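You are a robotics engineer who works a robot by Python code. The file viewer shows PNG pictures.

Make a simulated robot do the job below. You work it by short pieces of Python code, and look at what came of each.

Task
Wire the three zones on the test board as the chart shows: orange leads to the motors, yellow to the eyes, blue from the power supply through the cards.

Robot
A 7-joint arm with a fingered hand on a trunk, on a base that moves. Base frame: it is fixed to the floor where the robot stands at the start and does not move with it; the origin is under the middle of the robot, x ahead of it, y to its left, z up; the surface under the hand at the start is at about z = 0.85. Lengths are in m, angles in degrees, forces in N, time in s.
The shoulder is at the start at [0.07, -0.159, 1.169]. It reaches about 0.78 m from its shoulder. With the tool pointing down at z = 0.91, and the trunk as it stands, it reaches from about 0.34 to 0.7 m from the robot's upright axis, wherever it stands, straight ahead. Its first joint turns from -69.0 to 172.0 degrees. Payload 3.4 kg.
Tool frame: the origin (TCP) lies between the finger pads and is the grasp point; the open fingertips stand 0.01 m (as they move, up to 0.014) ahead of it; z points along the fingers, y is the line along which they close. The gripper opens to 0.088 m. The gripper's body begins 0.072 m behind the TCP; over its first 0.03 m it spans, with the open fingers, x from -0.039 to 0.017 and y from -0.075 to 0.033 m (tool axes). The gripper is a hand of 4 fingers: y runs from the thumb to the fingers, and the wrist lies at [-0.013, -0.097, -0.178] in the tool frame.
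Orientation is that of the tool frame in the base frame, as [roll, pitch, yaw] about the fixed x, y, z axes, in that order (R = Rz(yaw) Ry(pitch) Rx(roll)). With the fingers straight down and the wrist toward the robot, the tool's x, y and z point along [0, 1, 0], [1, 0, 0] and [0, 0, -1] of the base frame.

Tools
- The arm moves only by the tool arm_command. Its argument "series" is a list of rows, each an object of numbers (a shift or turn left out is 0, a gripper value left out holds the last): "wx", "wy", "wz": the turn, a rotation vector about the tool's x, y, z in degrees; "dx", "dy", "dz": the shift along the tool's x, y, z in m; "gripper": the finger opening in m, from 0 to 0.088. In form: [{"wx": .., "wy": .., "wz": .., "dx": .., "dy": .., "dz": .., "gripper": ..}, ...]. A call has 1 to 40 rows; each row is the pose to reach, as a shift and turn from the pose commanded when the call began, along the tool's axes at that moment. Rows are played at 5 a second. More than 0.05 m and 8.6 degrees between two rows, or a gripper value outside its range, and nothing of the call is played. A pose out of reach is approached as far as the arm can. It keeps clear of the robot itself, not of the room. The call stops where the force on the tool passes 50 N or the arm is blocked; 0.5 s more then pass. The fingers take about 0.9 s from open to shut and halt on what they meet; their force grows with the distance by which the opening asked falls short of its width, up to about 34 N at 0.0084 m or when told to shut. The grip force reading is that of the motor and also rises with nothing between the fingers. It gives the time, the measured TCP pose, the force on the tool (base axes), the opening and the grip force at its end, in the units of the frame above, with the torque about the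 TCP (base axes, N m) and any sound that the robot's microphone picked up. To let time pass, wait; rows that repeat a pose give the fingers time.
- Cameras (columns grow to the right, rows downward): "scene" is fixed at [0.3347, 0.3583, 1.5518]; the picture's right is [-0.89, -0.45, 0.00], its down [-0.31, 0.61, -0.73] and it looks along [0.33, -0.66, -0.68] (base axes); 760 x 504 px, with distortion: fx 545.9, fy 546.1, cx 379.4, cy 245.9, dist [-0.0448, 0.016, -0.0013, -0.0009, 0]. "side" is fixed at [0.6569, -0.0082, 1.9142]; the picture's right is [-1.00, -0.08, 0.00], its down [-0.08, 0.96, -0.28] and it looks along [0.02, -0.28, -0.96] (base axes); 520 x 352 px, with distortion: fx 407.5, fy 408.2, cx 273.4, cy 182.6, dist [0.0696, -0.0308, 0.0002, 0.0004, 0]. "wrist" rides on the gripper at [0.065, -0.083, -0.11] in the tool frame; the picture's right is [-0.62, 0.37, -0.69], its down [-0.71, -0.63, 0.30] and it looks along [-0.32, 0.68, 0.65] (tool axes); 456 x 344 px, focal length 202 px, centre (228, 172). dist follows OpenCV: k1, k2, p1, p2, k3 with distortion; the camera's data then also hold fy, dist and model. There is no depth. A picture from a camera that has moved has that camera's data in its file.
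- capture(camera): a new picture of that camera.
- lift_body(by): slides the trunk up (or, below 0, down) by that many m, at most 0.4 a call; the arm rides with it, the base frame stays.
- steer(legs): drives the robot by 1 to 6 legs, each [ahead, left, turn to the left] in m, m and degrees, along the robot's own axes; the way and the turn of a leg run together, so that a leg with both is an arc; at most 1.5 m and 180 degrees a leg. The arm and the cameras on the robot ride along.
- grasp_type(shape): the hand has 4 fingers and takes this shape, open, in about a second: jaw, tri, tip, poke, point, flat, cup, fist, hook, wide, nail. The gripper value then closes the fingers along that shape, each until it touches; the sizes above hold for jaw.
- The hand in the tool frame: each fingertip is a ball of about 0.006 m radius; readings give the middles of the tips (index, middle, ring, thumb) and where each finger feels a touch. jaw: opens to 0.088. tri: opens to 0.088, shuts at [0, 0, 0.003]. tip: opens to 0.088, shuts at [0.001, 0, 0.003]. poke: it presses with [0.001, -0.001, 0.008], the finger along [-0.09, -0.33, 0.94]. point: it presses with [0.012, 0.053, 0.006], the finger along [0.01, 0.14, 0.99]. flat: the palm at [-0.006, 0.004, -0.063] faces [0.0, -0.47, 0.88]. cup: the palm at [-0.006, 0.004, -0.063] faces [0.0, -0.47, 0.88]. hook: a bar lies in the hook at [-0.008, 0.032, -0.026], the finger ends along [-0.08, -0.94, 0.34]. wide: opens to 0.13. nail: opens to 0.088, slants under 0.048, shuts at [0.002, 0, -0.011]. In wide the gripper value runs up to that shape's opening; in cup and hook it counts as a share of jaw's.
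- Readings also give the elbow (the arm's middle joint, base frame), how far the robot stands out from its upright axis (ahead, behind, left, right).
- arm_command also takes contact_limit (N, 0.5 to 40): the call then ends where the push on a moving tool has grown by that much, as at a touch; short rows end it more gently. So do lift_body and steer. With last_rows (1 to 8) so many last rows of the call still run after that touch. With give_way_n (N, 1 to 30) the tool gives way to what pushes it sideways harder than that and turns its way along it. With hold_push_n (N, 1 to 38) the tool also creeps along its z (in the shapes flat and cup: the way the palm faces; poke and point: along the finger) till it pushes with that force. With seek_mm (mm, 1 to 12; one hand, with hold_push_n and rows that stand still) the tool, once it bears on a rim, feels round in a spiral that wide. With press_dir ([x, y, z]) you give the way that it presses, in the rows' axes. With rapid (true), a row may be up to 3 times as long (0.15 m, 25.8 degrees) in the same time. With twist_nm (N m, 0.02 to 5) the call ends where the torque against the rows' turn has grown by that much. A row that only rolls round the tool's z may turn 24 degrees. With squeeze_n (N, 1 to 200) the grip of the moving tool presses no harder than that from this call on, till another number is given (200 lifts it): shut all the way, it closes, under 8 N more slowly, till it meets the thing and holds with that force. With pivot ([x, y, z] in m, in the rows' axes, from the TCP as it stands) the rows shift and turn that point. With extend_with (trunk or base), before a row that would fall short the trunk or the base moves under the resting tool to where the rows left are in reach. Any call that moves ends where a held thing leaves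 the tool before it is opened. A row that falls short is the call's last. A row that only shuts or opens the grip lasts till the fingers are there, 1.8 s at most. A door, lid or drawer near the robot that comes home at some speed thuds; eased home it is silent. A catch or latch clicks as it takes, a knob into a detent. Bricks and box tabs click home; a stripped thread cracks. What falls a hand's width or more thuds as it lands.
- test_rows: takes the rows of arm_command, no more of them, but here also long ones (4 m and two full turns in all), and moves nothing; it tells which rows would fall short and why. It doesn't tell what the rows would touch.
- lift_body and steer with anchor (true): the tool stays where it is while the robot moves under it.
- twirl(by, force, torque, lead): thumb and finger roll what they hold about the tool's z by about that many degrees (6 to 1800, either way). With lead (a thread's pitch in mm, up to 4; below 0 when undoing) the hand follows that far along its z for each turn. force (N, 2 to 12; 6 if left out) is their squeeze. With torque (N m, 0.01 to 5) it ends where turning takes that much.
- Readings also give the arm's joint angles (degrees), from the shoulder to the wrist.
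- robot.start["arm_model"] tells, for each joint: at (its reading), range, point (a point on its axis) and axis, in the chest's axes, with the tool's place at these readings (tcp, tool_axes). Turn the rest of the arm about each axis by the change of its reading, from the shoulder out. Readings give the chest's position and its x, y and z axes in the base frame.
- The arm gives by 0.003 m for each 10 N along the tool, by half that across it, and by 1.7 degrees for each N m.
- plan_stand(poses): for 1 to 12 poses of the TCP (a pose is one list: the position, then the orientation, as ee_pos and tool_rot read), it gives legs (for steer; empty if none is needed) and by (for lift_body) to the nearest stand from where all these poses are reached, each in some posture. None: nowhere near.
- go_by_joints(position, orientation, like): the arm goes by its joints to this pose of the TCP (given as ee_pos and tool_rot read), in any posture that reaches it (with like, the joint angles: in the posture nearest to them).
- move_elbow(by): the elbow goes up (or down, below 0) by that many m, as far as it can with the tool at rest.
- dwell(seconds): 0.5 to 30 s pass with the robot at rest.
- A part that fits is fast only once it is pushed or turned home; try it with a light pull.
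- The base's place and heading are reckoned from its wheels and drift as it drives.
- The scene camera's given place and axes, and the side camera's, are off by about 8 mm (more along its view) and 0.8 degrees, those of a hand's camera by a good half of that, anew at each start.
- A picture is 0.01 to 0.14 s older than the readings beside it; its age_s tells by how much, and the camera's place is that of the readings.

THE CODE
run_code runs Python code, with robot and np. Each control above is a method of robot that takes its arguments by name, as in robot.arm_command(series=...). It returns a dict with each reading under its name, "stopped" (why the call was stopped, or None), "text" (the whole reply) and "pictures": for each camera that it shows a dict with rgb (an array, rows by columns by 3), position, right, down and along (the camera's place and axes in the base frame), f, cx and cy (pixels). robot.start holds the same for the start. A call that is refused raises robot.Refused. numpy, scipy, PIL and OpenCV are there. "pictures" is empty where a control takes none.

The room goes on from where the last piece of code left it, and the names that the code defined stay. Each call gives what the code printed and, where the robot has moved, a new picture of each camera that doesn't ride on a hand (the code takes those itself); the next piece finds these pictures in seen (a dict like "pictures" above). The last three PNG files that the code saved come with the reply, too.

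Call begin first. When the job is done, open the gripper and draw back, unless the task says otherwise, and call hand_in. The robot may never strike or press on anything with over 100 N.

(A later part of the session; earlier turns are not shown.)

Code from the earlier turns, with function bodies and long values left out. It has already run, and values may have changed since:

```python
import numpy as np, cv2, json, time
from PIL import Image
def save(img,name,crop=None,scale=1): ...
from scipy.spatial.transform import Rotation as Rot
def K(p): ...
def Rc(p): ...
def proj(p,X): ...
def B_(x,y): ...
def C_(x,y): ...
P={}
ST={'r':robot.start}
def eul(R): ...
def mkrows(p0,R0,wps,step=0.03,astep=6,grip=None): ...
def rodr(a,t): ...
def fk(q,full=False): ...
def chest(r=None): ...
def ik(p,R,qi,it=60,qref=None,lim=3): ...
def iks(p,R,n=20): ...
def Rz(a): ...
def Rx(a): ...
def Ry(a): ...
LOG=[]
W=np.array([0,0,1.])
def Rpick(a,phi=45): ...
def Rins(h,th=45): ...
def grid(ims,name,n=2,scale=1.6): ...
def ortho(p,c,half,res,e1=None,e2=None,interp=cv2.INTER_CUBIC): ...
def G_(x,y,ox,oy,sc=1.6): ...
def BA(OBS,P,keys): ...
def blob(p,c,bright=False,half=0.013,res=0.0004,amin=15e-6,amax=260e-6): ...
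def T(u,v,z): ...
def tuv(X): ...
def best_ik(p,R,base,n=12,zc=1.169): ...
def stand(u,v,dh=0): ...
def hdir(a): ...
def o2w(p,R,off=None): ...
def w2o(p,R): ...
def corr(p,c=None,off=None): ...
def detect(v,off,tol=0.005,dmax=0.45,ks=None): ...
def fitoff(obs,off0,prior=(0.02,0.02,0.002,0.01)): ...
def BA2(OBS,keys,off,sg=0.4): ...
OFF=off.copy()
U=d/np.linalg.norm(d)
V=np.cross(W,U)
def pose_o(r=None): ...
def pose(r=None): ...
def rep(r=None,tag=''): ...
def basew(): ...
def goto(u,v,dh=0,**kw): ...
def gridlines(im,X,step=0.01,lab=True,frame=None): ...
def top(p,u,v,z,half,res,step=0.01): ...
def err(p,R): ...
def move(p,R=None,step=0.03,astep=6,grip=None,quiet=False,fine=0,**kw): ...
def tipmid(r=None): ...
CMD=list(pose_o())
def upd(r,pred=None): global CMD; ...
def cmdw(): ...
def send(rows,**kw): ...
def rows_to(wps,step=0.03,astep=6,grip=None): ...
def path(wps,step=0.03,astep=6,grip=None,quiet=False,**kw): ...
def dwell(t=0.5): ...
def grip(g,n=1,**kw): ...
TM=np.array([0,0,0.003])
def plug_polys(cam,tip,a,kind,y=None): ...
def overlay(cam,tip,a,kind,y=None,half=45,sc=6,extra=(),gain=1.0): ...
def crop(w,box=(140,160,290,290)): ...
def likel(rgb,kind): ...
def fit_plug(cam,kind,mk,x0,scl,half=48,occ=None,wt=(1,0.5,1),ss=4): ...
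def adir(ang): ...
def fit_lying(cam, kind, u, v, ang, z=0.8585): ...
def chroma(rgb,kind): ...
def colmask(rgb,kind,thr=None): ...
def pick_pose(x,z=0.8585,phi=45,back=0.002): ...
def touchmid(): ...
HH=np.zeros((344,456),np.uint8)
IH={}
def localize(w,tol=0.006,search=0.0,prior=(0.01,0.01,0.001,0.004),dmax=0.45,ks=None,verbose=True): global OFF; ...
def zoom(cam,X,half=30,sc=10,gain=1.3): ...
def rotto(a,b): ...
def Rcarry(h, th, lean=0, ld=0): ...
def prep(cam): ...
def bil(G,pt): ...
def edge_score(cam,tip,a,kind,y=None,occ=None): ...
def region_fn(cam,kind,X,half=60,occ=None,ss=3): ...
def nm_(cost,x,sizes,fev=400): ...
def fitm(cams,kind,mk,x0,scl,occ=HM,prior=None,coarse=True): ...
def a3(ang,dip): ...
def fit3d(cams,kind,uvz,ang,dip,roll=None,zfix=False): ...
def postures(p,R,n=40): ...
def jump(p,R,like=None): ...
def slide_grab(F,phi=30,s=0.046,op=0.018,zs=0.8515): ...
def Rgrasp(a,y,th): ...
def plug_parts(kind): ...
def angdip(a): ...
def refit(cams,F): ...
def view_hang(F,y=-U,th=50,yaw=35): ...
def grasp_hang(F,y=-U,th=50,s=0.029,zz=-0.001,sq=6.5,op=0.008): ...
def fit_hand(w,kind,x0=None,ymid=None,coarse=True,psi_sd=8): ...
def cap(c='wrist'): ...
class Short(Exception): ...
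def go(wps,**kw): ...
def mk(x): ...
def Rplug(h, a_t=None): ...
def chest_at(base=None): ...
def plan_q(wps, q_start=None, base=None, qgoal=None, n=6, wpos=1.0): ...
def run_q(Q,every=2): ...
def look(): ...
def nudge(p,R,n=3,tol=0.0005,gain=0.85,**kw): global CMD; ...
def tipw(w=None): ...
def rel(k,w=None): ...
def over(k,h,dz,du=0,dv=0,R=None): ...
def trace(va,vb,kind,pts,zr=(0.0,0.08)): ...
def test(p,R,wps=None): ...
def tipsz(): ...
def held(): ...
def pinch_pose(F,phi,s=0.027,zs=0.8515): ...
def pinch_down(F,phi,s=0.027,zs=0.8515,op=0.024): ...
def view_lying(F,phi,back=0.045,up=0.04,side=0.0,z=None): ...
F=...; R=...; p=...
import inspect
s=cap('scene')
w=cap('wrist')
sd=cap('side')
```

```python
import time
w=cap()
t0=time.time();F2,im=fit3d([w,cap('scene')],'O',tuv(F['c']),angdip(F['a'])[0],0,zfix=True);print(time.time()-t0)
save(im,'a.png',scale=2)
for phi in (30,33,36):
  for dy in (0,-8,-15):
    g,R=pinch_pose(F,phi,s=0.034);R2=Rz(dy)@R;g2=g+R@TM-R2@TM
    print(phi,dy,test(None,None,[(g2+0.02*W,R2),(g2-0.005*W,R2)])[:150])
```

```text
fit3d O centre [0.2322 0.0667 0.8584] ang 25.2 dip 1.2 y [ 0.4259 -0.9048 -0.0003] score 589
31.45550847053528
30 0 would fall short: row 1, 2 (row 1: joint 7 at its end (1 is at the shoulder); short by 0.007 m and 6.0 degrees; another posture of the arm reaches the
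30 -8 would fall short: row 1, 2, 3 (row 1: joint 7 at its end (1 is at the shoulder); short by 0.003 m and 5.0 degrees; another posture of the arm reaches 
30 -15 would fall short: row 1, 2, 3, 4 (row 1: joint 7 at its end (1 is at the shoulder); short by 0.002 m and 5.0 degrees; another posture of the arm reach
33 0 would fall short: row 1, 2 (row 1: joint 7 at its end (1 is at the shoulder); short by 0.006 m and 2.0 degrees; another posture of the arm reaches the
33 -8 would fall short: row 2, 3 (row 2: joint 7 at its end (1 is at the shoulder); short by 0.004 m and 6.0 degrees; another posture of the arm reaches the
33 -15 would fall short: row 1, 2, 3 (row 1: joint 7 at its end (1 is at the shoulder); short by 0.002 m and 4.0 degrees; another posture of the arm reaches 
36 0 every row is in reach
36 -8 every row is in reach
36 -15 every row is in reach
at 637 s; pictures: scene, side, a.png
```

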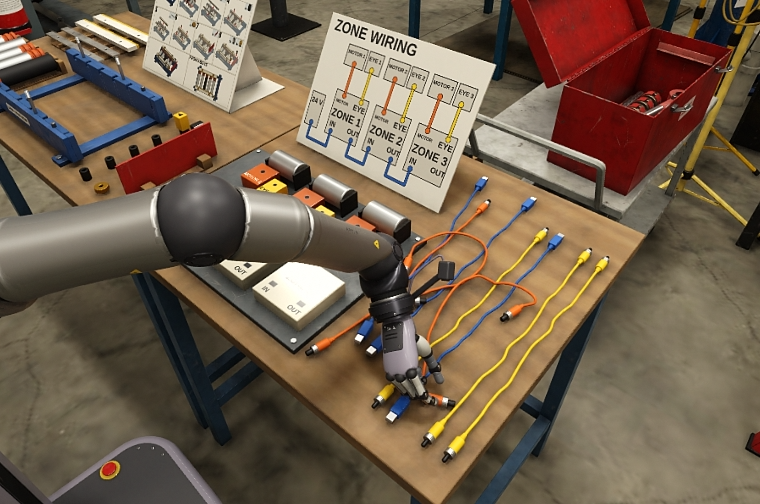

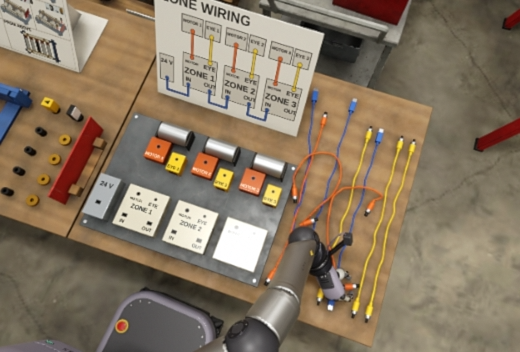

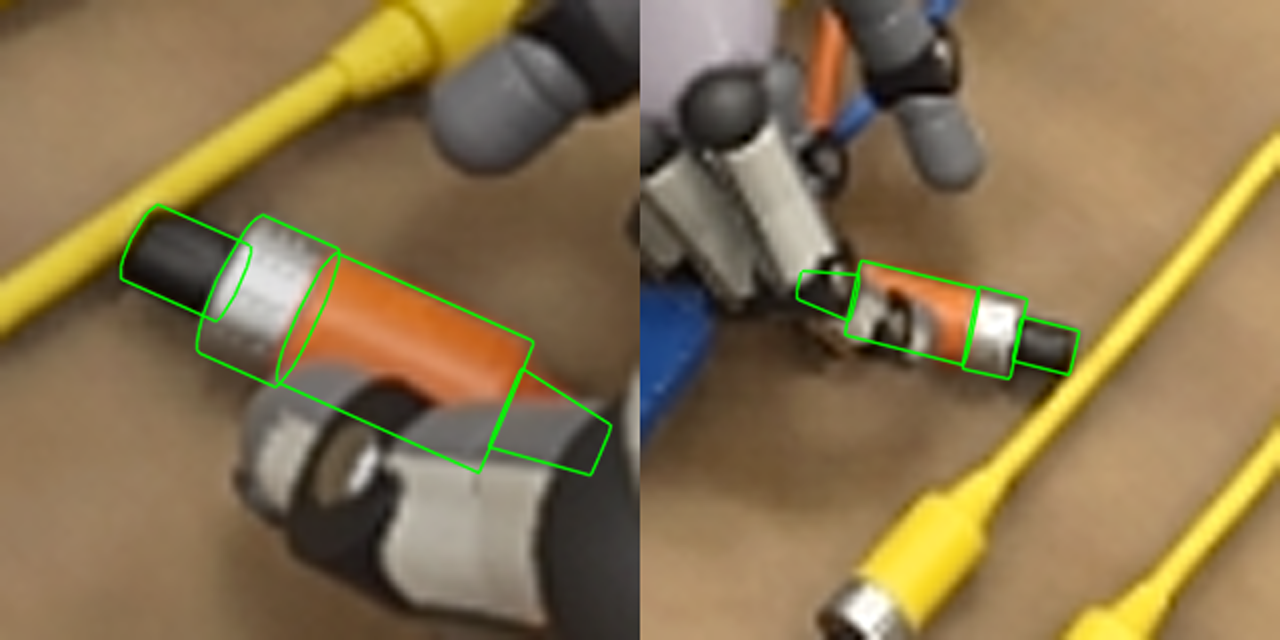

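```python
F=F2
g,R=pinch_pose(F,36,s=0.034);Rp=Rz(-10)@R;gp=g+R@TM-Rp@TM
CW=[(gp+0.04*W,Rp),(T(.15,.07,.94),Rpick(adir(-10),36)),(T(.02,.09,.98),Rpick(adir(-50),15)),(T(-.13,.14,1.0),Rins(adir(120),22)),(T(-.26,.20,.98),Rins(adir(115),48)),(T(-.359,.2446,.955),Rins(adir(115),54))]
print(robot.test_rows(series=rows_to([(gp,Rp)]+CW+[(T(-.359,.2446,.915),Rins(adir(115),62))],0.05,8)[:40])['text'][:900])
print(len(rows_to([(gp,Rp)]+CW,0.05,8)))
# own simulation of the joint path
cp,cR=chest_at();q=np.array(ST['r']['joint angles'],float);pa,Ra=cmdw()
for pb,Rb in [(gp,Rp)]+CW:
    rv=Rot.from_matrix(Ra.T@Rb).as_rotvec()
    for t in np.linspace(0,1,7)[1:]:
        q,ok=ik(cR.T@(pa+(pb-pa)*t-cp),cR.T@Ra@Rot.from_rotvec(rv*t).as_matrix(),q,lim=0)
    print(np.round(q),ok,tuv(cp+cR@fk(q,True)[2][3]));pa,Ra=pb,Rb
```

```text
every row is in reach
fingertips at the last pose, as now bent (base frame): [[1.045, -0.402, 0.915], [1.017, -0.374, 0.941], [1.015, -0.374, 0.957], [1.009, -0.41, 0.916]]
25
[ 106.   39.   18.   65.  -82.  -80. -170.] True [ 0.0387 -0.0979  1.1818]
[ 114.   41.   16.   69.  -83.  -84. -171.] True [ 0.0441 -0.1091  1.2085]
[ 108.   32.   24.   53.  -64. -104. -160.] True [ 0.0088 -0.0783  1.1978]
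[ 111.   36.   38.   49.  -32. -110. -128.] True [ 0.018  -0.0877  1.2095]
[ 120.   48.   49.   83.  -24.  -68. -120.] True [ 0.0607 -0.1353  1.2303]
[ 106.   43.   60.   92.  -21.  -30. -132.] True [ 0.04   -0.1017  1.1949]
[  95.   26.   67.   78.  -20.  -22. -136.] True [-0.032 -0.051  1.159]
at 637 s; pictures: scene, side
```

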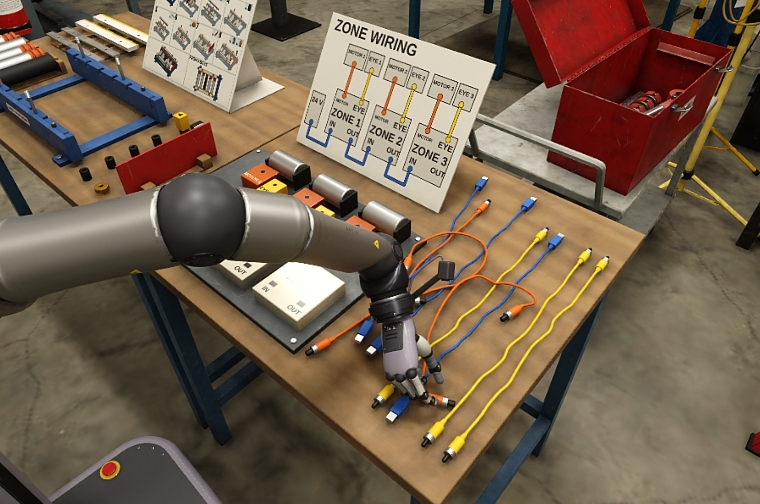

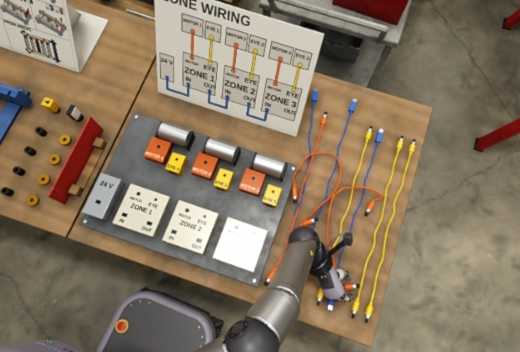

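```python
def frame_of(a,y):
    a=a/np.linalg.norm(a);y=y-a*(y@a);y=y/np.linalg.norm(y);return np.array([-a,y,np.cross(a,y)])   # rows: s (backwards), y, n
def inside(L,kind,m=0.00015):
    s=L[...,0];o=np.zeros(s.shape,bool)
    for nm,s0,s1,r in plug_parts(kind):
        k=(s>s0+m)&(s<s1-m)
        if nm=='sr': o|=k&(np.hypot(L[...,1],L[...,2])<r[0]+(r[1]-r[0])*(s-s0)/(s1-s0)-m)
        elif kind=='B': o|=k&(abs(L[...,1])<r[0]-m)&(abs(L[...,2])<r[1]-m)
        else: o|=k&(L[...,1]**2+L[...,2]**2<(r-m)**2)
    return o
def model_pts(C,kind):
    # C camera in plug frame; returns edge points, tangents, weights; interior points and their classes
    L=[];Tn=[];wt=[];I=[];cl=[];d=np.array([0,C[1],C[2]]);d/=np.linalg.norm(d);e=np.array([0,-d[2],d[1]]);ex=np.array([1.,0,0])
    for nm,s0,s1,r in plug_parts(kind):
        n=max(3,int((s1-s0)/0.0014));ss=s0+(np.arange(n)+.5)/n*(s1-s0);k={'tip':3,'collar':2,'body':1,'sr':1}[nm]
        if kind=='B' and nm!='sr':
            for i,j in((1,1),(1,-1),(-1,-1),(-1,1)):
                sil=(i*C[1]>r[0])!=(j*C[2]>r[1])
                L.append(np.c_[ss,ss*0+i*r[0],ss*0+j*r[1]]);Tn.append(np.tile(ex,(n,1)));wt.append(np.full(n,1 if sil else .25))
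            t=np.linspace(-.8,.8,7)
            for s_ in (s0,s1):
                for i in(1,-1):
                    L+=[np.c_[t*0+s_,t*r[0],t*0+i*r[1]],np.c_[t*0+s_,t*0+i*r[0],t*r[1]]];Tn+=[np.tile([0,1.,0],(7,1)),np.tile([0,0,1.],(7,1))];wt+=[np.full(7,.8)]*2
            ex_=abs(e[1])*r[0]+abs(e[2])*r[1]
            for f_ in(-.6,0,.6): I.append(ss[1::2,None]*ex+e*ex_*f_);cl.append(np.full(len(ss[1::2]),k))
            continue
        rr=np.interp(ss,[s0,s1],r) if nm=='sr' else ss*0+r
        for sg in(1,-1): L.append(ss[:,None]*ex+sg*rr[:,None]*e);Tn.append(np.tile(ex,(n,1)));wt.append(np.full(n,.5 if nm=='sr' else 1))
        for f_ in(-.6,0,.6): I.append(ss[1::2,None]*ex+rr[1::2,None]*(e*f_+d*np.sqrt(1-f_*f_)));cl.append(np.full(len(ss[1::2]),k))
        if nm=='sr': continue
        m=20 if nm=='tip' else 28;t=(np.arange(m)+.5)/m*2*np.pi;ci=np.cos(t)[:,None]*d+np.sin(t)[:,None]*e;tg=-np.sin(t)[:,None]*d+np.cos(t)[:,None]*e
        for s_,out in((s0,-1),(s1,1)):
            if nm=='body' and out<0: continue
            face=(C[0]-s_)*out>0;w_=np.where(face==(np.cos(t)>0),.3,1.)
            if nm=='collar' and out>0 or nm=='tip' and out>0: w_=np.where(np.cos(t)>0,1.,0)
            L.append(s_*ex+r*ci);Tn.append(tg);wt.append(w_)
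    L,Tn,wt,I,cl=[np.concatenate(t) for t in(L,Tn,wt,I,cl)]
    dv=C-L;dv/=np.linalg.norm(dv,axis=1)[:,None]
    ok=~inside(L[:,None]+dv[:,None]*np.array([.5,1,2,3,4.5,6,8,11,14,18,23,30])[None,:,None]*1e-3,kind).any(1)&(wt>0)
    return L[ok],Tn[ok],wt[ok],I,cl
def samp(im,q):
    sh=q.shape[:-1];q=q.reshape(-1,sh[-1],2).astype(np.float32)
    return cv2.remap(im,np.ascontiguousarray(q[...,0]),np.ascontiguousarray(q[...,1]),cv2.INTER_LINEAR,borderMode=cv2.BORDER_REPLICATE).reshape(*sh,-1)
def fproj(cam,X):
    c=(X-cam['position'])@Rc(cam).T;x=c[...,0]/c[...,2];y=c[...,1]/c[...,2]
    if cam['cam']!='wrist':
        k1,k2,p1,p2,k3=cam['dist'];r2=x*x+y*y;g_=1+k1*r2+k2*r2*r2;x,y=x*g_+2*p1*x*y+p2*(r2+2*x*x),y*g_+p1*(r2+2*y*y)+2*p2*x*y
    k=K(cam);return np.stack([k[0,0]*x+k[0,2],k[1,1]*y+k[1,2]],-1)
def sq_(cam):
    raw=cam.get('raw',cam)
    if 'sq' not in raw: raw['sq']=np.sqrt(raw['rgb'].astype(np.float32)*255)
    return raw['sq']
def epts(cam,tip,a,y,kind,occ):
    Fm=frame_of(a,y);L,Tn,wt,I,cl=model_pts(Fm@(cam['position']-tip),kind)
    q=fproj(cam,tip+L@Fm);t=fproj(cam,tip+(L+Tn*0.0005)@Fm)-q;ln=np.linalg.norm(t,axis=1);t/=ln[:,None]+1e-9;wt=wt*ln/ln.max()
    if occ is not None and cam['cam']=='wrist': wt=wt*(samp(occ,q[None])[0,:,0]==0)
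    k=wt>0.05;return L[k],q[k],t[k],wt[k],I,cl
def gn(cams,kind,mk,x0,sd,xp=None,occ=None,rs=(3,2,1.5,1.2),extra=None):
    x=np.array(x0,float);xp=x.copy() if xp is None else np.array(xp,float);sd=np.array(sd,float);hs=np.minimum(sd*0.05,np.where(sd<0.1,5e-5,0.1))
    for r in rs:
        pose_=[mk(x)]+[mk(x+np.eye(len(x))[i]*hs[i]) for i in range(len(x))];Fs=[(t,frame_of(a,y)) for t,a,y in pose_];Js=[];ds=[];ws=[];sc=0
        for cam in cams:
            L,q,t,wt,_,_=epts(cam,*pose_[0],kind,occ);n=np.c_[-t[:,1],t[:,0]];o=np.arange(-r-1,r+1.01,0.25)
            pr=sum(samp(sq_(cam),q[:,None]+n[:,None]*o[None,:,None]+t[:,None]*k) for k in(-.6,.6))/2
            m=np.linalg.norm(pr[:,6:]-pr[:,:-6],axis=2)/1.73/1.5;oo=o[3:-3];ms=m*np.exp(-.5*(oo/r)**2);j=ms.argmax(1);ii=np.arange(len(j))
            w_=np.clip(m-0.7*m[ii,j][:,None],0,None)*(abs(oo[None]-oo[j][:,None])<=1.01);d=(w_*oo).sum(1)/(w_.sum(1)+1e-9);mg=m[ii,j]
            J=np.stack([((fproj(cam,tt+L@Fm)-q)*n).sum(1)/hs[i] for i,(tt,Fm) in enumerate(Fs[1:])],1)
            Js.append(J);ds.append(d);ws.append(wt*np.clip((mg-4)/16,0,1));sc+=(wt*(np.sqrt(m[:,len(oo)//2]+4)-3)).sum()
        J=np.vstack(Js);d=np.concatenate(ds);w0=np.concatenate(ws);dx=np.zeros(len(x))
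        for it in range(3):
            e=d-J@dx;w_=w0/(1+(e/(0.45*r if it<2 else 0.35*r))**2)/0.8**2
            A=J.T@(J*w_[:,None])+np.diag(1/sd**2);dx=np.linalg.solve(A,J.T@(w_*d)+(xp-x)/sd**2)
        x+=dx
    return x,sc,np.sqrt(np.diag(np.linalg.inv(A)))
def coarse(cam,kind,mk,xs,x0,occ=None,pen=None,nb=3):
    tip,a,y=mk(np.array(x0,float));L,q,t,wt,I,cl=epts(cam,tip,a,y,kind,None);n=np.c_[-t[:,1],t[:,0]]
    ps=[mk(x) for x in xs];tp=np.array([p[0] for p in ps]);Fm=np.array([frame_of(p[1],p[2]) for p in ps])
    Q=fproj(cam,tp[:,None]+L[None]@Fm);QI=fproj(cam,tp[:,None]+I[None]@Fm)
    im=sq_(cam);m=np.linalg.norm(samp(im,Q+n*1.3)-samp(im,Q-n*1.3),axis=2)/1.73/2;e=(np.sqrt(m+4)-3)*wt
    b,g_,d_=likel(samp(cam['rgb'],QI),kind);rg=np.where(cl==1,b,np.where(cl==2,np.minimum(g_,-d_)*.6,d_ if kind!='B' else np.minimum(g_,-d_+.3)*.6))
    if occ is not None and cam['cam']=='wrist': e=e*(samp(occ,Q)[...,0]==0);rg=rg*((samp(occ,QI)[...,0]==0)|(b>0))
    s=e.sum(1)+4*rg.sum(1)-(0 if pen is None else pen);return [xs[i] for i in np.argsort(-s)[:nb]]
def hloc(x,ymid):
    # x = s (pinch to tip), off, theta, psi, dy, roll
    th=np.radians(x[2]);a=np.array([np.sin(th),np.tan(np.radians(x[3])),np.cos(th)]);a/=np.linalg.norm(a);n=np.array([np.cos(th),0,-np.sin(th)])
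    return np.array([0,ymid+x[4],0.003])+a*x[0]+n*x[1],a,np.array([0,1.,0])+n*np.tan(np.radians(x[5]))
def yhold(r=None):
    t=np.array((r or ST['r'])['fingertips']);return (t[0,1]+t[3,1])/2
def hfit(w,kind,x0=None,wide=1,ymid=None,more=(),show=True):
    p,R=w['tool'];tt=np.array(w['tips']);ymid=(tt[0,1]+tt[3,1])/2 if ymid is None else ymid
    x0=np.array(IH['h'] if x0 is None else x0,float)
    def mk(x): t,a,y=hloc(x,ymid);return p+R@t,R@a,R@y
    cs=[x0]
    if wide:
        xs=[x0+[ds,0,dt,dp,0,0] for dt in np.arange(-12,22,3)*1.0 for dp in(-8,-4,0,4,8) for ds in(-.002,0,.002)] if wide==1 else [x0+[ds,0,dt,dp,0,0] for dt in np.arange(-30,40,3)*1.0 for dp in np.arange(-20,21,4) for ds in(-.004,-.002,0,.002,.004)]
        cs=coarse(w,kind,mk,xs,x0,HH,nb=2 if wide==1 else 4)
    res=[gn([w,*more],kind,mk,c,[0.004,0.0015,30,12,0.0004,8 if kind=='B' else 0.1],xp=[x0[0],0,x0[2],0,0,0],occ=HH,rs=(2.5,1.7,1.3)) for c in cs]
    x,sc,sg=max(res,key=lambda t:t[1]);t,a,y=hloc(x,ymid);IH.update(h=x,tip=t,a=a,y=y,kind=kind,sc=sc,w=w)
    if show: print('hand s %.1f off %.1f th %.1f psi %.1f dy %.1f roll %.1f'%(x[0]*1e3,x[1]*1e3,x[2],x[3],x[4]*1e3,x[5]),'tip',np.round(t*1e3,1),'sc %.0f'%sc)
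    return dict(IH)
def hov(H=None,half=40,sc=4,cam=None):
    H=H or IH;p,R=H['w']['tool'];return overlay(cam or H['w'],p+R@H['tip'],R@H['a'],H['kind'],R@H['y'],half=half,sc=sc,gain=1.5)
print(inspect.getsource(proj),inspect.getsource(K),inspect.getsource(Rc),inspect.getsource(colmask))
X=T(.2,.05,.86);s_=cap('scene');print(proj(s_,X),fproj(s_,X),proj(w,X),fproj(w,X))
c=[(p['id'],round(p['tips'][0][1]-p['tips'][3][1],4),p['tips'][1][2]<-0.02) for p in LOG if p['cam']=='wrist' and 'tips' in p and 'id' in p and 0.021<p['tips'][0][1]-p['tips'][3][1]<0.027]
print(c)
```

```text
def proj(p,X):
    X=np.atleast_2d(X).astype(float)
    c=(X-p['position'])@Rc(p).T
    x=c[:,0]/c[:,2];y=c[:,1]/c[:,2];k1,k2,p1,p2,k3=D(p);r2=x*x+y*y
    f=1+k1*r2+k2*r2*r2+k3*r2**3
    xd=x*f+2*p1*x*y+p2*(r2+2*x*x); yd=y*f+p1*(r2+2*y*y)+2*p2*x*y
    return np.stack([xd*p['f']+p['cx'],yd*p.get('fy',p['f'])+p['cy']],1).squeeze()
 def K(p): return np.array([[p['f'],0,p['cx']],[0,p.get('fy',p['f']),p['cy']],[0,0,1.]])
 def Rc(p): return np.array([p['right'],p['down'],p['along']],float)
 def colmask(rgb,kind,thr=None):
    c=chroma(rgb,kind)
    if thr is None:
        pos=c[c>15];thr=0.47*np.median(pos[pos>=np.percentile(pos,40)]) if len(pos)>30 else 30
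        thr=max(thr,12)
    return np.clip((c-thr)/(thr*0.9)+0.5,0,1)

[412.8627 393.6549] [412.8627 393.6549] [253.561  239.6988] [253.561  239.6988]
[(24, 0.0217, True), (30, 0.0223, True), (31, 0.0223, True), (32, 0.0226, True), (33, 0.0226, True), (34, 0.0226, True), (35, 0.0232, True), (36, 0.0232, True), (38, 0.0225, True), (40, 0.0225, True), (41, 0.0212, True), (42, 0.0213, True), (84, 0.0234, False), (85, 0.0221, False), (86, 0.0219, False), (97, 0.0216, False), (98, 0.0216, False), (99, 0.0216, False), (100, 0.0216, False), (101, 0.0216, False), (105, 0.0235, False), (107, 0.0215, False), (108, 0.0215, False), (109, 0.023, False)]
at 637 s; pictures: none, as the robot has not moved
```

```python
ims=[]
for i in (30,31,33,35,38,40,97,99,101):
    w_=corr(LOG[i]);t0=time.time();H=hfit(w_,'O',[0.028,0,55,0,0,0],wide=2);t1=time.time();H1=hfit(w_,'O',H['h']+[0.001,0,-5,2,0,0],wide=1);t2=time.time();hfit(w_,'O',H['h']+[0,0,-2,1,0,0],wide=0);print(i,round(t1-t0,2),round(t2-t1,2),round(time.time()-t2,2));ims.append(hov(H1))
grid(ims,'a.png',3,1.2)
```

```text
hand s 27.8 off 3.2 th 43.6 psi 6.3 dy 0.4 roll 0.0 tip [21.4  2.6 20.8] sc 136
hand s 27.8 off 3.2 th 43.6 psi 6.3 dy 0.4 roll 0.0 tip [21.4  2.6 20.8] sc 136
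hand s 27.8 off 3.2 th 43.6 psi 6.4 dy 0.4 roll 0.0 tip [21.4  2.6 20.8] sc 133
30 0.27 0.03 0.01
hand s 27.4 off 1.7 th 43.9 psi 6.7 dy 0.2 roll 0.0 tip [20.1  2.5 21.4] sc 131
hand s 27.4 off 1.7 th 43.9 psi 6.7 dy 0.2 roll 0.0 tip [20.1  2.6 21.4] sc 131
hand s 27.4 off 1.7 th 43.9 psi 6.7 dy 0.2 roll 0.0 tip [20.1  2.5 21.4] sc 131
31 0.13 0.03 0.01
hand s 27.0 off 1.1 th 46.6 psi 8.6 dy 0.1 roll 0.0 tip [20.1  3.2 20.5] sc 156
hand s 27.0 off 1.1 th 46.6 psi 8.6 dy 0.1 roll 0.0 tip [20.1  3.2 20.5] sc 153
hand s 27.0 off 1.1 th 46.6 psi 8.6 dy 0.1 roll 0.0 tip [20.1  3.2 20.5] sc 153
33 0.13 0.06 0.01
hand s 28.7 off 1.6 th 52.0 psi 8.1 dy 0.2 roll 0.0 tip [23.4  3.  19.2] sc 160
hand s 28.7 off 1.6 th 52.1 psi 8.1 dy 0.3 roll 0.0 tip [23.4  3.  19.3] sc 160
hand s 28.7 off 1.6 th 52.0 psi 8.1 dy 0.3 roll 0.0 tip [23.4  3.  19.3] sc 160
35 0.28 0.07 0.02
hand s 28.4 off -1.6 th 64.0 psi 3.8 dy -0.2 roll -0.0 tip [24.8  0.6 16.9] sc 193
hand s 28.8 off -1.5 th 68.0 psi 1.1 dy -0.1 roll -0.0 tip [26.2 -0.6 15.2] sc 208
hand s 28.4 off -1.6 th 64.0 psi 3.8 dy -0.2 roll -0.0 tip [24.8  0.6 16.8] sc 192
38 0.25 0.08 0.01
hand s 28.8 off 0.7 th 61.9 psi 4.3 dy 0.1 roll 0.0 tip [25.6  1.2 15.9] sc 187
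hand s 28.8 off 0.8 th 61.9 psi 4.2 dy 0.1 roll -0.0 tip [25.7  1.2 15.9] sc 188
hand s 28.8 off 0.8 th 61.8 psi 4.2 dy 0.1 roll -0.0 tip [25.7  1.1 15.8] sc 185
40 0.61 0.04 0.01
hand s 28.5 off 2.4 th 47.9 psi -2.4 dy 0.2 roll 0.0 tip [22.7 -2.  20.3] sc 122
hand s 28.5 off 2.5 th 47.8 psi -2.5 dy 0.2 roll 0.0 tip [22.7 -2.  20.3] sc 120
hand s 28.5 off 2.5 th 47.8 psi -2.5 dy 0.2 roll 0.0 tip [22.7 -2.  20.3] sc 120
97 0.59 0.1 0.02
hand s 27.4 off 1.8 th 48.5 psi -2.7 dy 0.2 roll 0.0 tip [21.6 -2.1 19.8] sc 168
hand s 27.4 off 1.8 th 48.4 psi -2.7 dy 0.2 roll 0.0 tip [21.6 -2.1 19.8] sc 165
hand s 27.3 off 1.8 th 48.4 psi -2.7 dy 0.2 roll 0.0 tip [21.6 -2.1 19.8] sc 168
99 0.57 0.09 0.01
hand s 27.4 off 2.4 th 49.6 psi -2.3 dy 0.2 roll 0.0 tip [22.4 -1.9 18.9] sc 126
hand s 27.4 off 2.4 th 49.6 psi -2.3 dy 0.2 roll 0.0 tip [22.4 -1.9 18.9] sc 126
hand s 27.4 off 2.4 th 49.6 psi -2.3 dy 0.2 roll 0.0 tip [22.4 -1.9 18.9] sc 127
101 0.52 0.14 0.01
at 637 s; pictures: a.png
```

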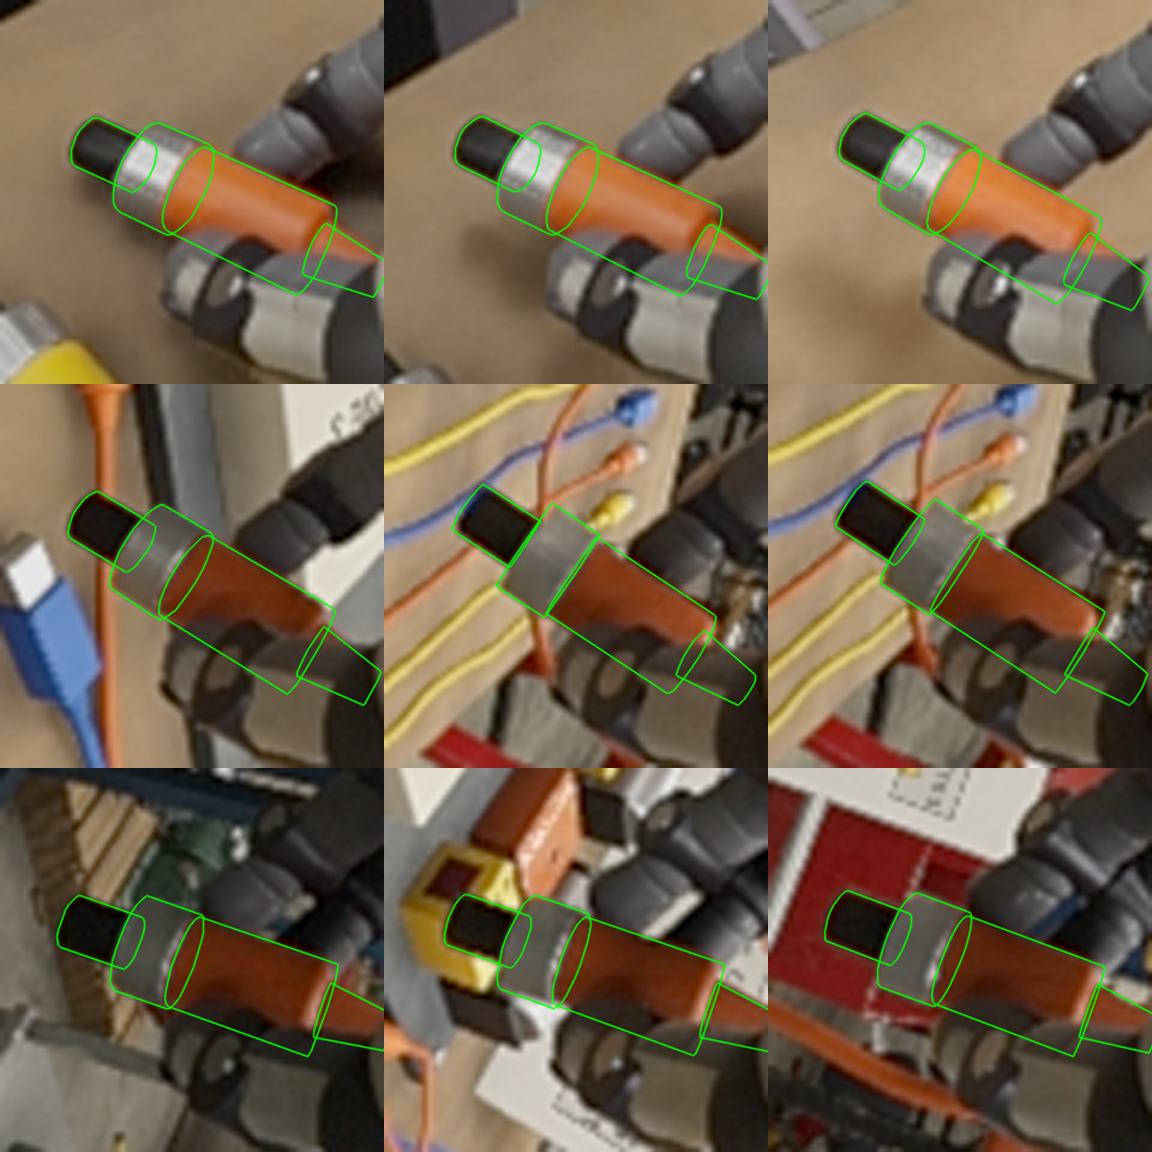

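```python
move(gp+0.02*W,Rp,grip=0.024,quiet=True);nudge(gp+0.02*W,Rp,n=1)
r=move(gp-0.005*W,Rp,step=0.004,contact_limit=3,quiet=True);tz=tipsz();print('down',tz,r.get('touch'),r['contact_force'])
ims=[]
if max(tz[0][2],tz[1][2])<0.8598:
    r=grip(0.006,3,squeeze_n=7);rep(r);w=cap();hfit(w,'O',[0.034,0,54,0,0,0],wide=2);ims.append(hov())
    for seg in (CW[:1],CW[1:3],CW[3:5],CW[5:]):
        if not held(): print('LOST');break
        r=path(seg,step=0.035,astep=8,quiet=True);rep(r)
        if r['stopped']: break
        hfit(cap(),'O');ims.append(hov())
    grid(ims,'a.png',3,1.2)
w=cap();save(w['rgb'],'w.png',scale=2)
```

```text
down [array([0.2279, 0.0451, 0.8585]), array([0.2173, 0.08  , 0.8596])] None [-0.8, 0.7, 1.2]
 t 642.4 uvz [0.2212 0.0619 0.8604] Fuvw [ 0.3 -0.4  0. ] w 0.0092 gf 6.8 q [ 107   39   17   65  -81  -80 -170]   {'mean force': [-0.22, 0.31, 0.73], 'touch': [[0.0001, 0.0052, 0.0029], None, None, [0.0011, -0.0092, 0.003]]}
hand s 35.0 off 0.2 th 52.5 psi -7.6 dy 0.1 roll 0.0 tip [27.6 -6.8 23.9] sc 122
 t 643.5 uvz [0.2206 0.0617 0.9032] Fuvw [-0.6 -0.3  0. ] w 0.0109 gf 6.9 q [ 115   40   14   71  -82  -82 -170]   {'touch': [[0.001, 0.0055, 0.0029], None, None, [0.0008, -0.0087, 0.0029]]}
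hand s 35.1 off 0.6 th 51.8 psi -8.8 dy 0.1 roll -0.0 tip [27.6 -7.3 23.9] sc 175
 t 646.0 uvz [0.0195 0.0892 0.9779] Fuvw [-0.7 -0.1 -1. ] w 0.0096 gf 6.9 q [ 112   35   36   51  -31 -108 -128]   {'touch': [[0.0008, 0.0064, 0.0047], None, None, [0.0025, -0.0078, 0.0025]]}
hand s 35.9 off -0.4 th 53.9 psi -5.2 dy 0.0 roll -0.0 tip [28.6 -5.  24.4] sc 181
 t 648.6 uvz [-0.2613  0.1988  0.9821] Fuvw [-0.   0.1  0.2] w 0.0081 gf 6.7 q [ 108   42   58   92  -19  -30 -132]   {'touch': [[-0.0006, 0.0046, 0.0041], None, None, [0.0007, -0.0076, 0.0037]]}
hand s 35.5 off -1.8 th 56.4 psi -7.0 dy -0.1 roll -0.0 tip [28.3 -6.1 24. ] sc 181
 t 650.1 uvz [-0.3579  0.2429  0.955 ] Fuvw [ 0.5 -0.1 -0.2] w 0.008 gf 7.2 q [  96   26   66   79  -18  -22 -137]   {'touch': [[0.0001, 0.0054, 0.0035], None, None, [0.0005, -0.0078, 0.0038]]}
hand s 35.1 off -1.9 th 55.8 psi -3.6 dy -0.2 roll -0.0 tip [27.9 -4.5 24.3] sc 210
at 651 s; pictures: scene, side, a.png, w.png
```

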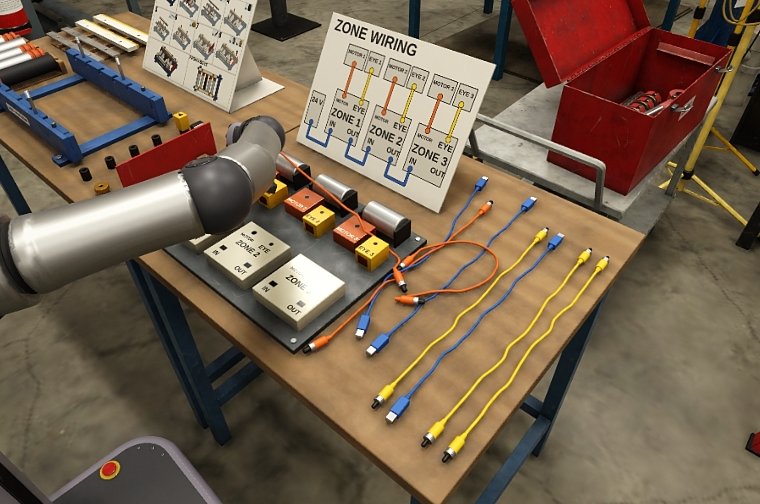

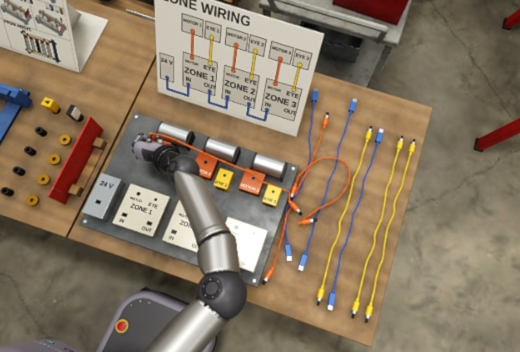

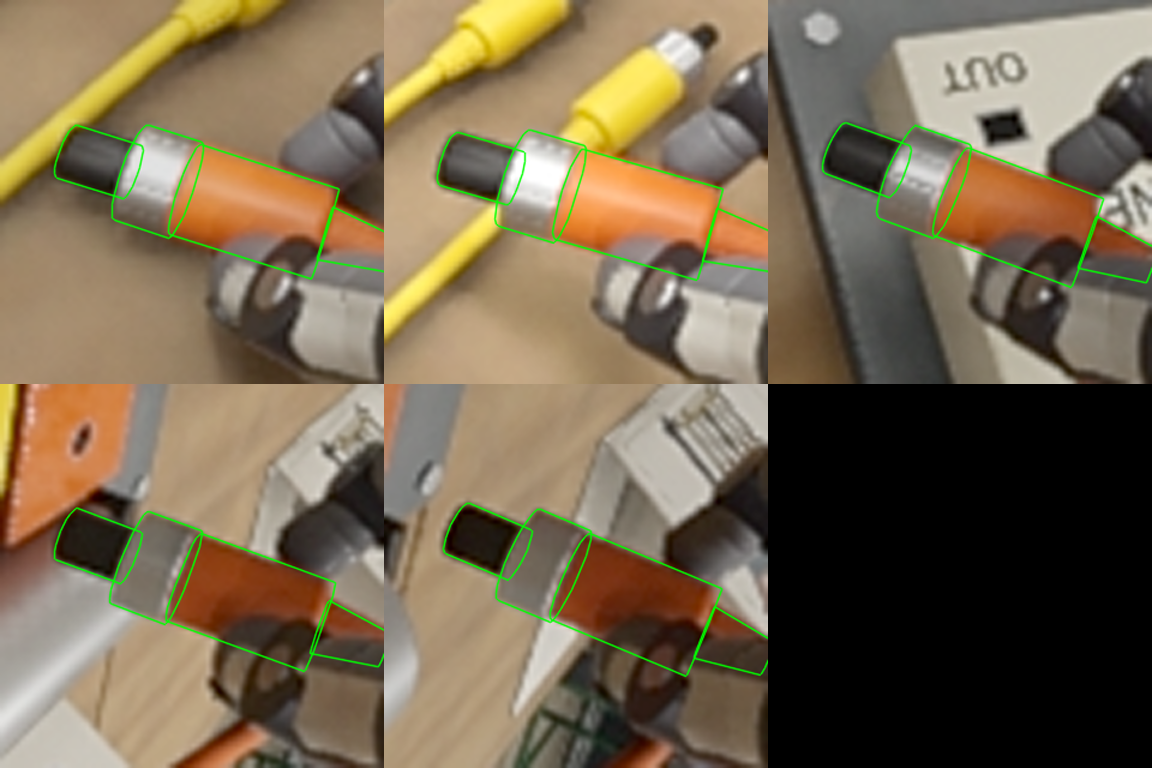

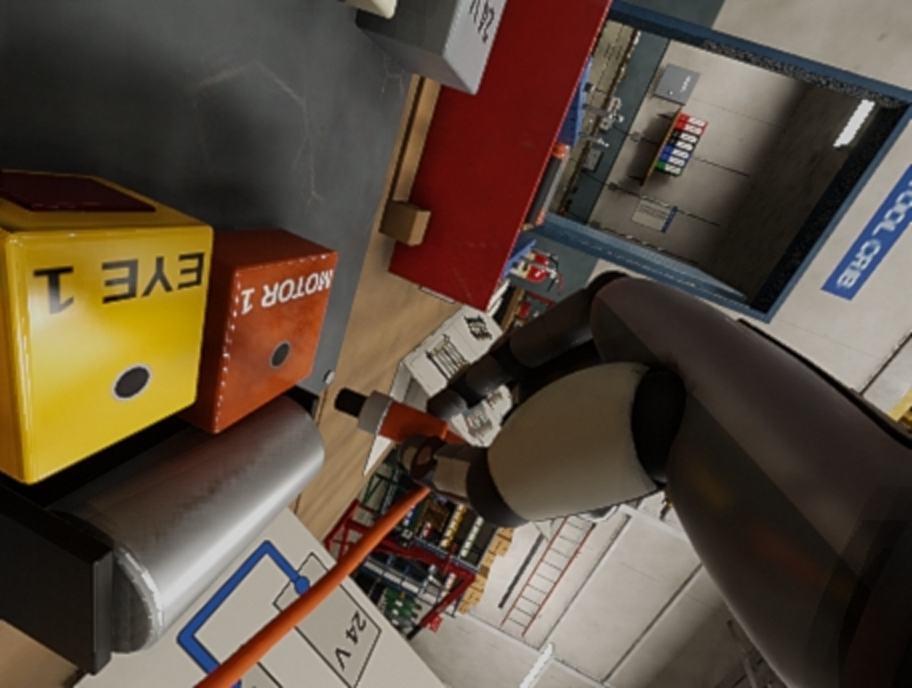

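```python
w=localize(cap(),ks=['M1','E1'],prior=(0.002,0.002,0.0005,0.002))
hfit(cap(),'O')
def align(k,h,dz,du=0,dv=0,n=2,kind='O',R=None,tol=0.0004):
    global CMD
    p,Rt=over(k,h,dz,du,dv,R);move(p,Rt,step=0.015,quiet=True)
    for i in range(n+1):
        w=cap();hfit(w,kind,wide=1 if i==0 else 0,show=False);t,a=tipw(w);e=P[k]+dz*W+du*U+dv*V-t
        if np.linalg.norm(e*[1,1,.3])<tol or i==n: break
        pm,Rm=w['tool'];d=Rm.T@e*0.9;upd(robot.arm_command(series=[dict(dx=d[0],dy=d[1],dz=d[2])]*2))
    CMD=list(w2o(*w['tool']));print('align',k,*rel(k,w),'h',np.round(IH['h']*[1e3,1e3,1,1,1e3,1],1));return w
def down(d,lim=2.5,step=0.003,**kw):
    p,R=cmdw();r=move(p-d*W,R,step=step,contact_limit=lim,quiet=True,**kw);return r
def state(k,kind='O',wide=1):
    w=cap();hfit(w,kind,wide=wide,show=False);r=ST['r'];Fw=np.array([U,V,W])@Rz(np.degrees(OFF[3]))@np.array(r['contact_force'])
    print(' t',r['time_s'],k,*rel(k,w),'h',np.round(IH['h']*[1e3,1e3,1,1,1e3,1],1),'sc %.0f'%IH['sc'],'F',np.round(Fw,1),'gf',r['gripper_force'],r['stopped'] or '',r.get('heard',''));return w
def hov2(k,half=40,sc=4):
    p,R=IH['w']['tool'];return overlay(IH['w'],p+R@IH['tip'],R@IH['a'],IH['kind'],R@IH['y'],half=half,sc=sc,gain=1.5,extra=[P[k]])
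ims=[]
w=align('M1',115,0.004);ims.append(hov2('M1'))
r=down(0.012);state('M1');ims.append(hov2('M1'));print(r['text'][:400])
grid(ims,'a.png',2,2)
```

```text
loc ['M1', 'E1'] rms 0.28 d uvz [-0.9  2.   0.9] dyaw 0.02
hand s 35.1 off -1.9 th 55.8 psi -3.6 dy -0.2 roll -0.0 tip [27.9 -4.5 24.3] sc 220
align M1 [0.6 2.8 3.9] [1.3 1.8] h [35.5 -2.8 54.7 -5.2 -0.3 -0. ]
 t 655.4 M1 [-1.8  8.2 -9.3] [-1.5 13.2] h [36.8 -1.7 43.1 -7.5 -0.2 -0. ] sc 82 F [ 0.3 -0.1  0.8] gf 0.6  
time_s: 655.4
ee_pos: [1.029, -0.3951, 0.9185]
tool_rot: [174.1, 55.5, 99.4]
contact_force: [-0.3, 0.2, 0.8]
torque: [-0.01, -0.04, 0.0]
gripper_width: 0.0036
gripper_force: 0.6
shape: tip
fingertips: [[0.0011, 0.0048, 0.0036], [-0.0074, -0.0023, -0.0409], [-0.0206, -0.0052, -0.0481], [0.0005, -0.0091, 0.0017]]
touch: [-, -, -, [-0.0017, -0.0061, 0.0056]]
joint angles: [86.3, 27.7, 72.8, 77.0, -17
at 655 s; pictures: scene, side, a.png
```

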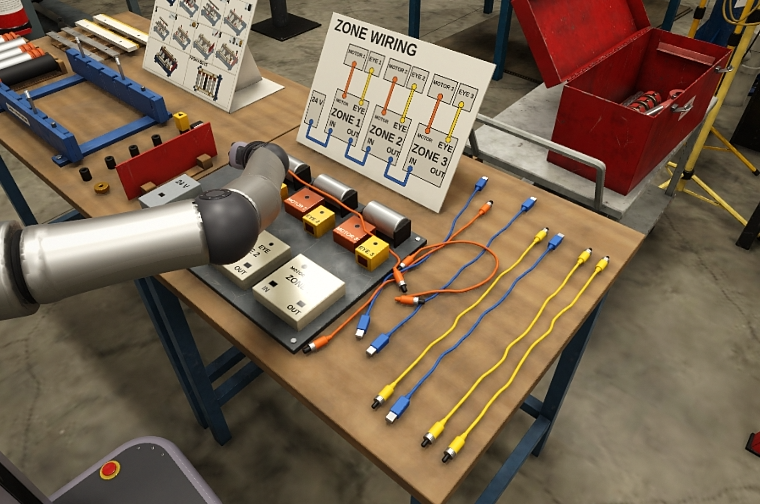

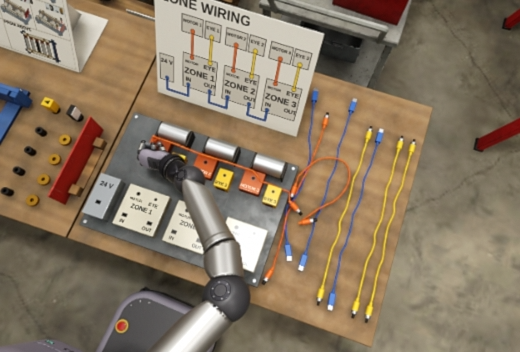

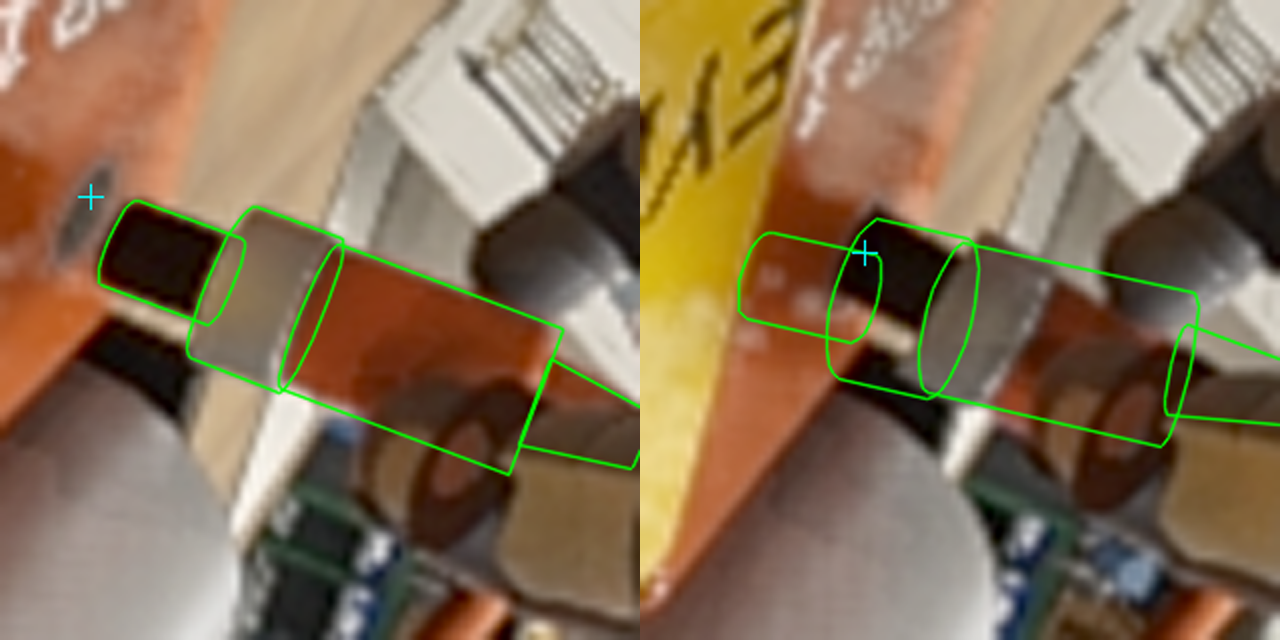

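```python
w=cap();print(ST['r']['text'])
for p_ in LOG[-9:]:
    if p_['cam']=='wrist': print(p_['id'],p_.get('age_s'),tuv(corr(p_)['tool'][0]),p_['tips'][0],p_['tips'][3])
ims=[overlay(corr(p_),P['M1'],-W,'O',half=45,sc=4,gain=1.5,extra=[P['M1'],P['E1']]) for p_ in LOG[-7:-1]]
grid(ims,'a.png',3,1.2)
save(zoom(w,P['M1']+0.02*W,60,8,1.6),'w.png')
```

```text
time_s: 655.4
ee_pos: [1.029, -0.3951, 0.9185]
tool_rot: [174.1, 55.5, 99.4]
contact_force: [-0.3, 0.2, 0.8]
torque: [-0.01, -0.04, 0.0]
gripper_width: 0.0036
gripper_force: 0.6
shape: tip
fingertips: [[0.0011, 0.0048, 0.0036], [-0.0074, -0.0023, -0.0409], [-0.0206, -0.0052, -0.0481], [0.0005, -0.0091, 0.0017]]
touch: [-, -, -, [-0.0017, -0.0061, 0.0056]]
joint angles: [86.3, 27.7, 72.8, 77.0, -17.5, -21.2, -144.9]
elbow: [0.7596, -0.0438, 1.1176]
joints allow a turn about the tool's z of: [90.0, -140.0]
trunk travel left (down, up): [-0.77, 0.07]
robot x, y, heading: [1.0949, 0.2065, -103.9]
stands out: [0.622, 0.249, 0.266, 0.339]
chest position: [1.0927, 0.2109, 1.1455]
chest axes: [[-0.2426, -0.9701, -0.0008], [0.9701, -0.2426, 0.001], [-0.0011, -0.0005, 1.0]]
176 0.049 [-0.358   0.2417  0.9552] [0.0013, 0.0083, 0.0028] [0.002, -0.0126, 0.0022]
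177 0.047 [-0.3581  0.2419  0.955 ] [0.0013, 0.0083, 0.0028] [0.002, -0.0126, 0.0022]
178 0.047 [-0.359   0.2438  0.9559] [0.0013, 0.0083, 0.0028] [0.002, -0.0126, 0.0022]
179 0.047 [-0.359   0.2438  0.9559] [0.0013, 0.0083, 0.0028] [0.002, -0.0126, 0.0022]
180 0.025 [-0.3591  0.2364  0.9348] [0.0013, 0.0083, 0.0028] [0.002, -0.0126, 0.0022]
181 0.051 [-0.36    0.2387  0.9306] [0.0012, 0.0077, 0.0045] [-0.0008, -0.0131, 0.0025]
182 0.049 [-0.359   0.2405  0.9324] [0.0023, 0.0087, 0.0035] [-0.0008, -0.0131, 0.0025]
183 0.025 [-0.3601  0.2396  0.9191] [0.0011, 0.0048, 0.0036] [0.0005, -0.0091, 0.0017]
184 0.025 [-0.3601  0.2396  0.9191] [0.0011, 0.0048, 0.0036] [0.0005, -0.0091, 0.0017]
zoom origin 146 155 scale 8
at 655 s; pictures: a.png, w.png
```

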